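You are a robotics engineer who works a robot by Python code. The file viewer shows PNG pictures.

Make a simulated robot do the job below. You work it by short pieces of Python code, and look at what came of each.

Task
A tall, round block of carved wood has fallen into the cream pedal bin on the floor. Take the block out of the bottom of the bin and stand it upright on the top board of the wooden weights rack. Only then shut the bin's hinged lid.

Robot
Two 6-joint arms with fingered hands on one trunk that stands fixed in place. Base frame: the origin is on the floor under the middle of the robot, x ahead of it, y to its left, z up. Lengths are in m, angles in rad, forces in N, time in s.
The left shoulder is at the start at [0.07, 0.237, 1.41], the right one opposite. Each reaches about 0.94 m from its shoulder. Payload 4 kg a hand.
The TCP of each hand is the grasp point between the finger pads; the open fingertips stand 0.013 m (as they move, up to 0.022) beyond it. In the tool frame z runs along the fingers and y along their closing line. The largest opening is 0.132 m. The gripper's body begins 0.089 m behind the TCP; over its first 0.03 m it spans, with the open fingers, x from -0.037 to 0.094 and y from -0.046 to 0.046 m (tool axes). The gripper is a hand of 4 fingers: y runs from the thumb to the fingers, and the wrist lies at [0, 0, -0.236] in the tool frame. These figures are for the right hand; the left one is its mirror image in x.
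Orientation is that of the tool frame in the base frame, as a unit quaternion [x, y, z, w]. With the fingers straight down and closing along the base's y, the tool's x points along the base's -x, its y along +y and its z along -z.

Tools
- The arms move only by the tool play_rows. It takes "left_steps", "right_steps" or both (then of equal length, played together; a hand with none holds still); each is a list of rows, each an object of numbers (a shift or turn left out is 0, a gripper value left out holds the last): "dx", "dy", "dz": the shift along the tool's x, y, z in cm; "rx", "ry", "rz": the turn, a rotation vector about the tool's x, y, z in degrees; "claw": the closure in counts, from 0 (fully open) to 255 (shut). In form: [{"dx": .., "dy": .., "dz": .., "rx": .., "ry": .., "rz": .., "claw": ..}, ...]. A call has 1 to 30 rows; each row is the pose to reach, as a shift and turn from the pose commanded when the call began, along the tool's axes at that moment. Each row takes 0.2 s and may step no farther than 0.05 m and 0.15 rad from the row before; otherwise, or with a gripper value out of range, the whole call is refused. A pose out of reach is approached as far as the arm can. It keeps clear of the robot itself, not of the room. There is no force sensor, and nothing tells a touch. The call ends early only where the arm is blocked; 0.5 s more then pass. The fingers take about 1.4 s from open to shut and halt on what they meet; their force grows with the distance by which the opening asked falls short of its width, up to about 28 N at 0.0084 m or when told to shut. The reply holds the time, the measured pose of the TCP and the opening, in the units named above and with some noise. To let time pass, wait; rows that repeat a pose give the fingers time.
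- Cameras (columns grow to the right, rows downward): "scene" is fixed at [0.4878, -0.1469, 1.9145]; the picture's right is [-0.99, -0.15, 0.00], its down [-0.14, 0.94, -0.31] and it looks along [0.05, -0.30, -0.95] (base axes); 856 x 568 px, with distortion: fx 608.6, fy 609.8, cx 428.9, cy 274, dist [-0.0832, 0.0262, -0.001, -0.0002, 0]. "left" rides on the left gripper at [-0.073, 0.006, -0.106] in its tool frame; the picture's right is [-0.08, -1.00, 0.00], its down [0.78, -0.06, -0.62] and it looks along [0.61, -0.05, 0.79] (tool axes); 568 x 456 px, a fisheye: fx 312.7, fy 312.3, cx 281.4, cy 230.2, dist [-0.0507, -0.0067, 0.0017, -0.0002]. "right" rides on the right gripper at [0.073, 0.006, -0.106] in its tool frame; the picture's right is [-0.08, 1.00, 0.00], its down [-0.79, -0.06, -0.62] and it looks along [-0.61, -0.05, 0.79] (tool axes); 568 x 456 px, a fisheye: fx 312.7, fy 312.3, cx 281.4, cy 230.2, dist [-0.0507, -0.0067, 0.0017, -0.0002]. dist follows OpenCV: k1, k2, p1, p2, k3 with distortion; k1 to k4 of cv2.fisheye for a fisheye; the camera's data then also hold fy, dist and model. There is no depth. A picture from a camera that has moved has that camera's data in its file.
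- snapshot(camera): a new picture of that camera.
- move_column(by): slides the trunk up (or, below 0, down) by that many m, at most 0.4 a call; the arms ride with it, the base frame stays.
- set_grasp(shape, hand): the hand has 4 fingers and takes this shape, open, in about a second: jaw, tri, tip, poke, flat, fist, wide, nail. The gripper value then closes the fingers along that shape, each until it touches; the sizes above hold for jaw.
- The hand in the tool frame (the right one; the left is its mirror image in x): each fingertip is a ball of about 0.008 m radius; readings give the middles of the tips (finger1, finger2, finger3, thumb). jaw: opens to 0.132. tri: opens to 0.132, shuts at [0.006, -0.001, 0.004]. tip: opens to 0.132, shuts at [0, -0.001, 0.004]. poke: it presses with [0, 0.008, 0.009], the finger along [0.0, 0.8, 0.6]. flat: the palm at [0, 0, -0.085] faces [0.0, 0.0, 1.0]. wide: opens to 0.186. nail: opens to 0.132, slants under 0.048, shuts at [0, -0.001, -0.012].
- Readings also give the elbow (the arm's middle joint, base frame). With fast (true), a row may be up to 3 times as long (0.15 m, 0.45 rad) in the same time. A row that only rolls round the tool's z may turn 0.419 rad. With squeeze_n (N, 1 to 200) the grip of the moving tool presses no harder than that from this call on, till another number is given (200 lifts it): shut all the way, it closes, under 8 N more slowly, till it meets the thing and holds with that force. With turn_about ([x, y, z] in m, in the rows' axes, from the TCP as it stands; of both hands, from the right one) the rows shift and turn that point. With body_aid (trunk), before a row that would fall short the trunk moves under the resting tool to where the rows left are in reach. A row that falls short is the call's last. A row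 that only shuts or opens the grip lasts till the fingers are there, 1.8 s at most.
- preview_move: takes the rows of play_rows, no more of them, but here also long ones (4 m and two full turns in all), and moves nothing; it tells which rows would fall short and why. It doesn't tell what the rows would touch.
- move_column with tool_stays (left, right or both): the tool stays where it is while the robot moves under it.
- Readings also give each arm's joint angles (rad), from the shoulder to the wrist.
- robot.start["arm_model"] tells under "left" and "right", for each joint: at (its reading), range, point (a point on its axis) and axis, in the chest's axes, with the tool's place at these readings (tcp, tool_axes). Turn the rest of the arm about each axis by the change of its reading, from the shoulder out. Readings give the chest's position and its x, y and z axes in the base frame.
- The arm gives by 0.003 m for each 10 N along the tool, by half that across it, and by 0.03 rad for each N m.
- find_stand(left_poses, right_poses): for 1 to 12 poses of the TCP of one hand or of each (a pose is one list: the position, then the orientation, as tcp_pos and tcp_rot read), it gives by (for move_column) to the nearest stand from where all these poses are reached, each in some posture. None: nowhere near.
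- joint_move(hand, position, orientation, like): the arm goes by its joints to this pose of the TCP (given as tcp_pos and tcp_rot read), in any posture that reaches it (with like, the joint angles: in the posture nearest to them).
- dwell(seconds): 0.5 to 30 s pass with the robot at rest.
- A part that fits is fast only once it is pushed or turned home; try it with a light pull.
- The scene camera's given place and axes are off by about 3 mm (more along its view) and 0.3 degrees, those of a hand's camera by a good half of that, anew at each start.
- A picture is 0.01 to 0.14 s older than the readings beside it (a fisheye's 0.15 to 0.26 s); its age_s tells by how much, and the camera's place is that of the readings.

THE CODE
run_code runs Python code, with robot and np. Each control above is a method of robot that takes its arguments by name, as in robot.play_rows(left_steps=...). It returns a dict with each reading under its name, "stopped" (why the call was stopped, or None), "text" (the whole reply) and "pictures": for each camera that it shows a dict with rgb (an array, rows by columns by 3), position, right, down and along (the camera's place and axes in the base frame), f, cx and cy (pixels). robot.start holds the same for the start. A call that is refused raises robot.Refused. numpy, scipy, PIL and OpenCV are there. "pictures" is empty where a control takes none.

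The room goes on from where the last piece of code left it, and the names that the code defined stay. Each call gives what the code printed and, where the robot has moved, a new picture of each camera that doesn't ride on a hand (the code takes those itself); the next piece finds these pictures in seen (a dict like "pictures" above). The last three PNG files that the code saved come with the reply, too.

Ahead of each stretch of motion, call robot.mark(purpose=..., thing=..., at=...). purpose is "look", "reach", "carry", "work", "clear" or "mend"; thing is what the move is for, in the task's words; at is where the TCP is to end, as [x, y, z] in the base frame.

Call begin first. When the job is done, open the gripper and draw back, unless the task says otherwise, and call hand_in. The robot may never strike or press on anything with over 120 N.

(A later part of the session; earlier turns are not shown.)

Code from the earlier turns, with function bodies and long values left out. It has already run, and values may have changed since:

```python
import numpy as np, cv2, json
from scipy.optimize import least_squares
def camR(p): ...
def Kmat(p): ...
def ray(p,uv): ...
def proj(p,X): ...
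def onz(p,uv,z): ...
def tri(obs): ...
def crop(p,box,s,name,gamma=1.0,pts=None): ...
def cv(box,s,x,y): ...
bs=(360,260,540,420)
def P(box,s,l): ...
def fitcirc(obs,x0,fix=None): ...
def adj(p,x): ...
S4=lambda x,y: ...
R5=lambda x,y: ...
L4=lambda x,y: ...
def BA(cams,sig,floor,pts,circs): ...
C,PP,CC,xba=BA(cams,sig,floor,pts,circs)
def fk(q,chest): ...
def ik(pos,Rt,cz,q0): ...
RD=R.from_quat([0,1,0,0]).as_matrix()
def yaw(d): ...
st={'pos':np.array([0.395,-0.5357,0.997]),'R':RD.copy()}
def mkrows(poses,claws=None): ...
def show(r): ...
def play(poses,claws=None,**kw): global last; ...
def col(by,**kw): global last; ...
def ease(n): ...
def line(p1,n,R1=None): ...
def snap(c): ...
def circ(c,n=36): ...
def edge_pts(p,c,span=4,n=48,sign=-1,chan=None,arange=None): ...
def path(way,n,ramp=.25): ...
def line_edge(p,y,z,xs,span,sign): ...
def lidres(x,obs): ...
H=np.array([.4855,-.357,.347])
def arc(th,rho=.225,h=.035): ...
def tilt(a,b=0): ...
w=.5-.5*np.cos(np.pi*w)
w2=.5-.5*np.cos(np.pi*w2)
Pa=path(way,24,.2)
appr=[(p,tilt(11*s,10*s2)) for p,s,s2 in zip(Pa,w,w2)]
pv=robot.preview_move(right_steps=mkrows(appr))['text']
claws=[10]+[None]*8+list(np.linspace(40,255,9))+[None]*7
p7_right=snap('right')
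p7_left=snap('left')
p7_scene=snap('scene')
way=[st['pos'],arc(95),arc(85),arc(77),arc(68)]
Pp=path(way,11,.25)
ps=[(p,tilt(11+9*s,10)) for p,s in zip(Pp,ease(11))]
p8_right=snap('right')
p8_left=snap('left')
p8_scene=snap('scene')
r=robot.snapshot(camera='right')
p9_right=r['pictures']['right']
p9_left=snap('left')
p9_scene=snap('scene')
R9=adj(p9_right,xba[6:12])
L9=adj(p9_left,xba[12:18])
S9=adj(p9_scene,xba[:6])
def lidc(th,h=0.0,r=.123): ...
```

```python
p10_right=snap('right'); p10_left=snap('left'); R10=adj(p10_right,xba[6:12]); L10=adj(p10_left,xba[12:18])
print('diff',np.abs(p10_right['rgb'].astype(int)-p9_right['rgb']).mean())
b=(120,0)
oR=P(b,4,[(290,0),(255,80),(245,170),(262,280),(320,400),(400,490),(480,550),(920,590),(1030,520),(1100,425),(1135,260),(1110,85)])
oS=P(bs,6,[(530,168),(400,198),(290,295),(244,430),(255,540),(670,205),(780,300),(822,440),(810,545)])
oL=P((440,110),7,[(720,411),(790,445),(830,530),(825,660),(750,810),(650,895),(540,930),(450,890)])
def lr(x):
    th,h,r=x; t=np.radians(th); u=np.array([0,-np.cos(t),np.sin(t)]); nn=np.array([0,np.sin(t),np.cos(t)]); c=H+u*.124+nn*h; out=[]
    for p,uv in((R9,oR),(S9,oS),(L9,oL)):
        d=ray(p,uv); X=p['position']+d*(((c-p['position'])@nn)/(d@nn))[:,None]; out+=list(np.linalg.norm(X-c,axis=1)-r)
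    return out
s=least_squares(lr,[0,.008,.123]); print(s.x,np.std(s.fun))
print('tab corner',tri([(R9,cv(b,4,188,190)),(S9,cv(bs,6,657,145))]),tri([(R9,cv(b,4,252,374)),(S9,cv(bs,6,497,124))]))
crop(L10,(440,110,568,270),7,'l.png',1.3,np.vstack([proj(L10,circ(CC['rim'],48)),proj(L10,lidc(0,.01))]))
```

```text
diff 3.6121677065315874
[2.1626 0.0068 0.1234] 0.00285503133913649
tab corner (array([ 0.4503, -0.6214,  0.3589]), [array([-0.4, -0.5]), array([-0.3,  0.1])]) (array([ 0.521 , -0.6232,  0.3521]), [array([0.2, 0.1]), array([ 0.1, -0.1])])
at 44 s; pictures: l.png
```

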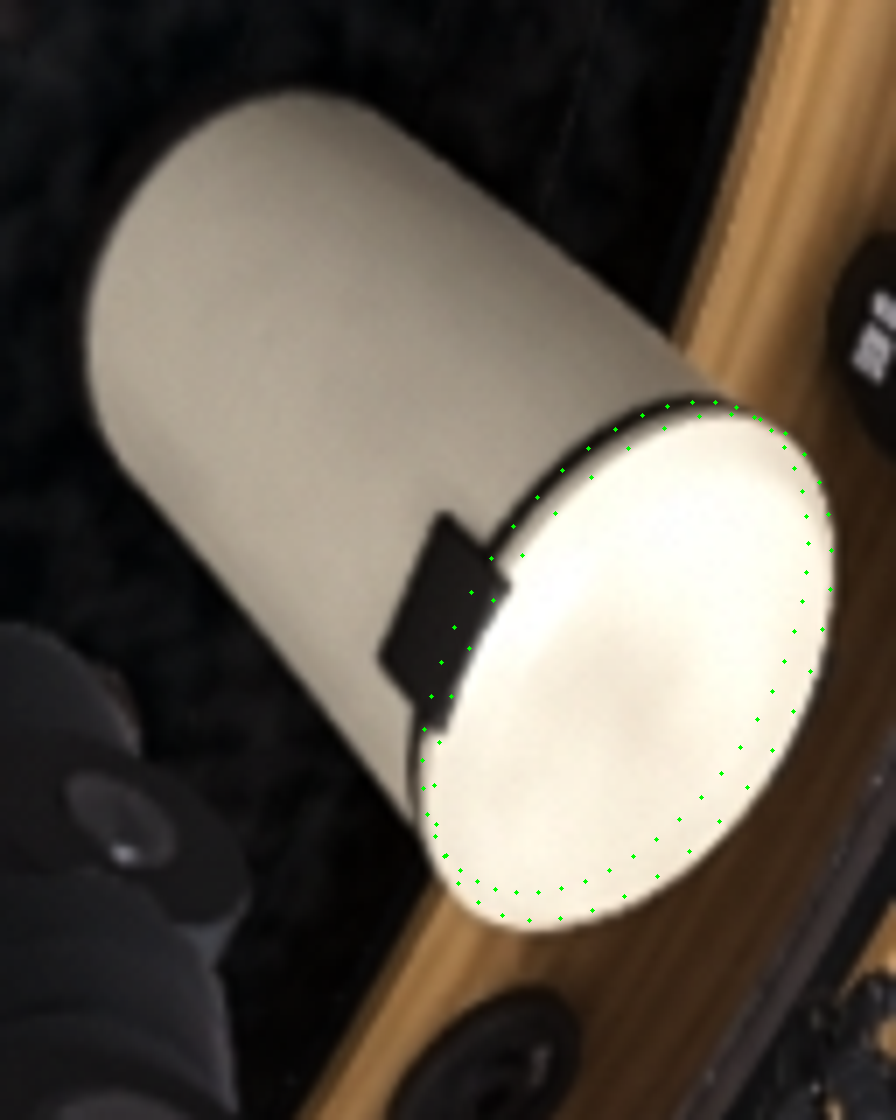

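```python
tgt=[0.46,-0.38,0.69]
robot.mark(purpose='clear',thing="the bin's hinged lid",at=tgt)
ps=line(tgt,7,tilt(10,12))
play(ps,[200,150,100,50,0,0,0])
pf=snap('scene'); pr=snap('right'); Sf=adj(pf,xba[:6])
tp=P((420,60),6,[(650,181),(527,280),(773,295),(655,396),(562,208),(738,212),(565,360),(738,368)])
print('block top',fitcirc([(Sf,tp)],[.4,-.81,.92,.04],.919))
crop(pr,(0,0,568,456),2,'r.png',0.8)
crop(pf,(360,60,620,420),3,'a.png',0.85)
```

```text
stopped None
clock 45.8
right_tcp_pos [0.4595, -0.3788, 0.6895]
right_tcp_rot [0.008, 0.991, -0.085, 0.106]
right_finger_gap 0.1198
right_fingertips [[0.0226, 0.0689, 0.0061], [0.0007, 0.0693, 0.0065], [-0.0233, 0.0686, 0.0064], [0.0003, -0.0733, 0.0043]]
right_joint angles [-0.084, 0.386, 0.0, 1.922, 0.195, -1.621, -1.449]
right_elbow [0.0751, -0.3713, 0.8631]
chest position [0.0001, 0.0001, 1.1979]
block top (array([ 0.397 , -0.8119, -0.3703,  0.0392]), np.float64(0.0005))
at 46 s; pictures: scene, r.png, a.png
```

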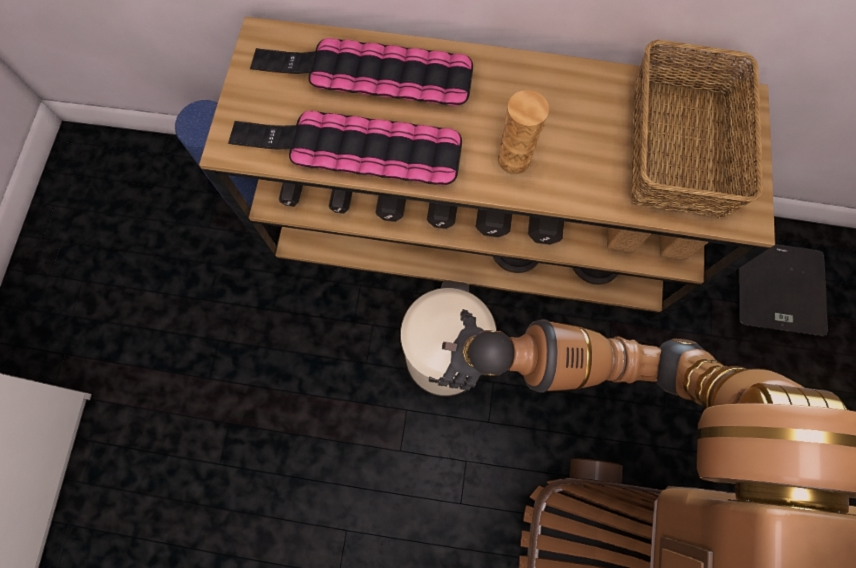

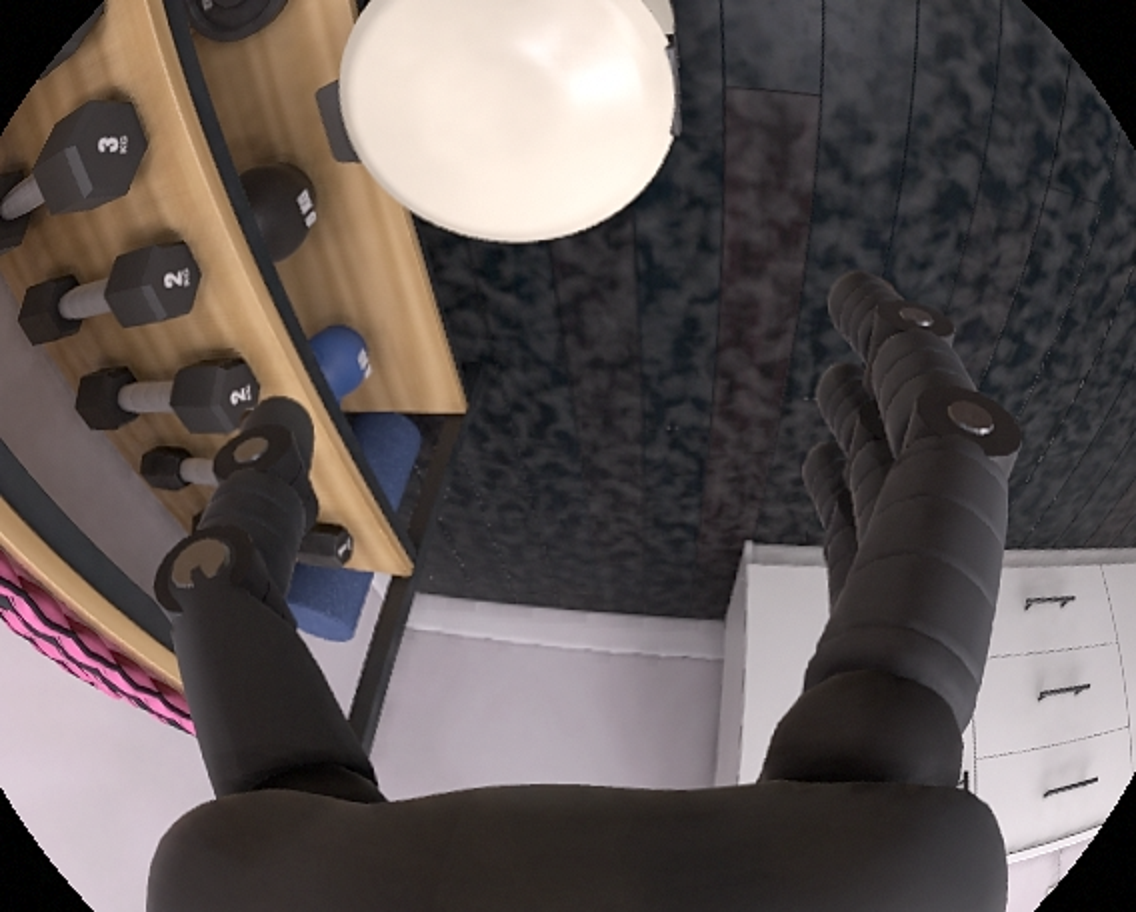

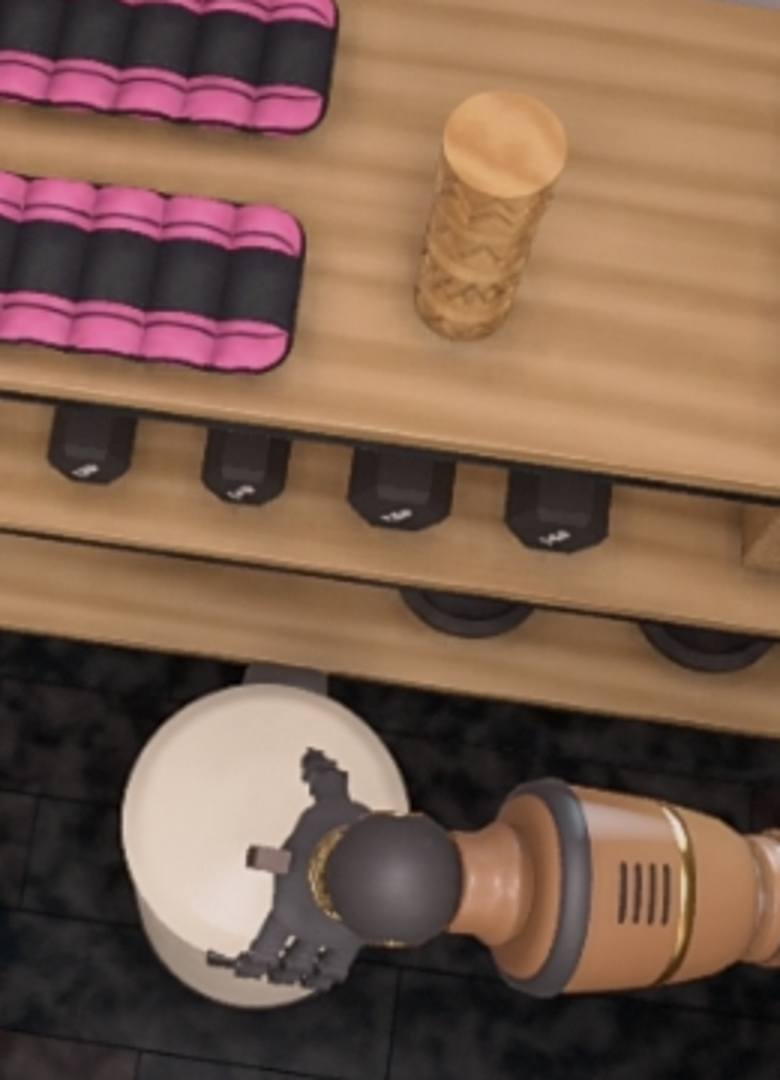

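Request:
hand_in()

```text
Handed in.
```

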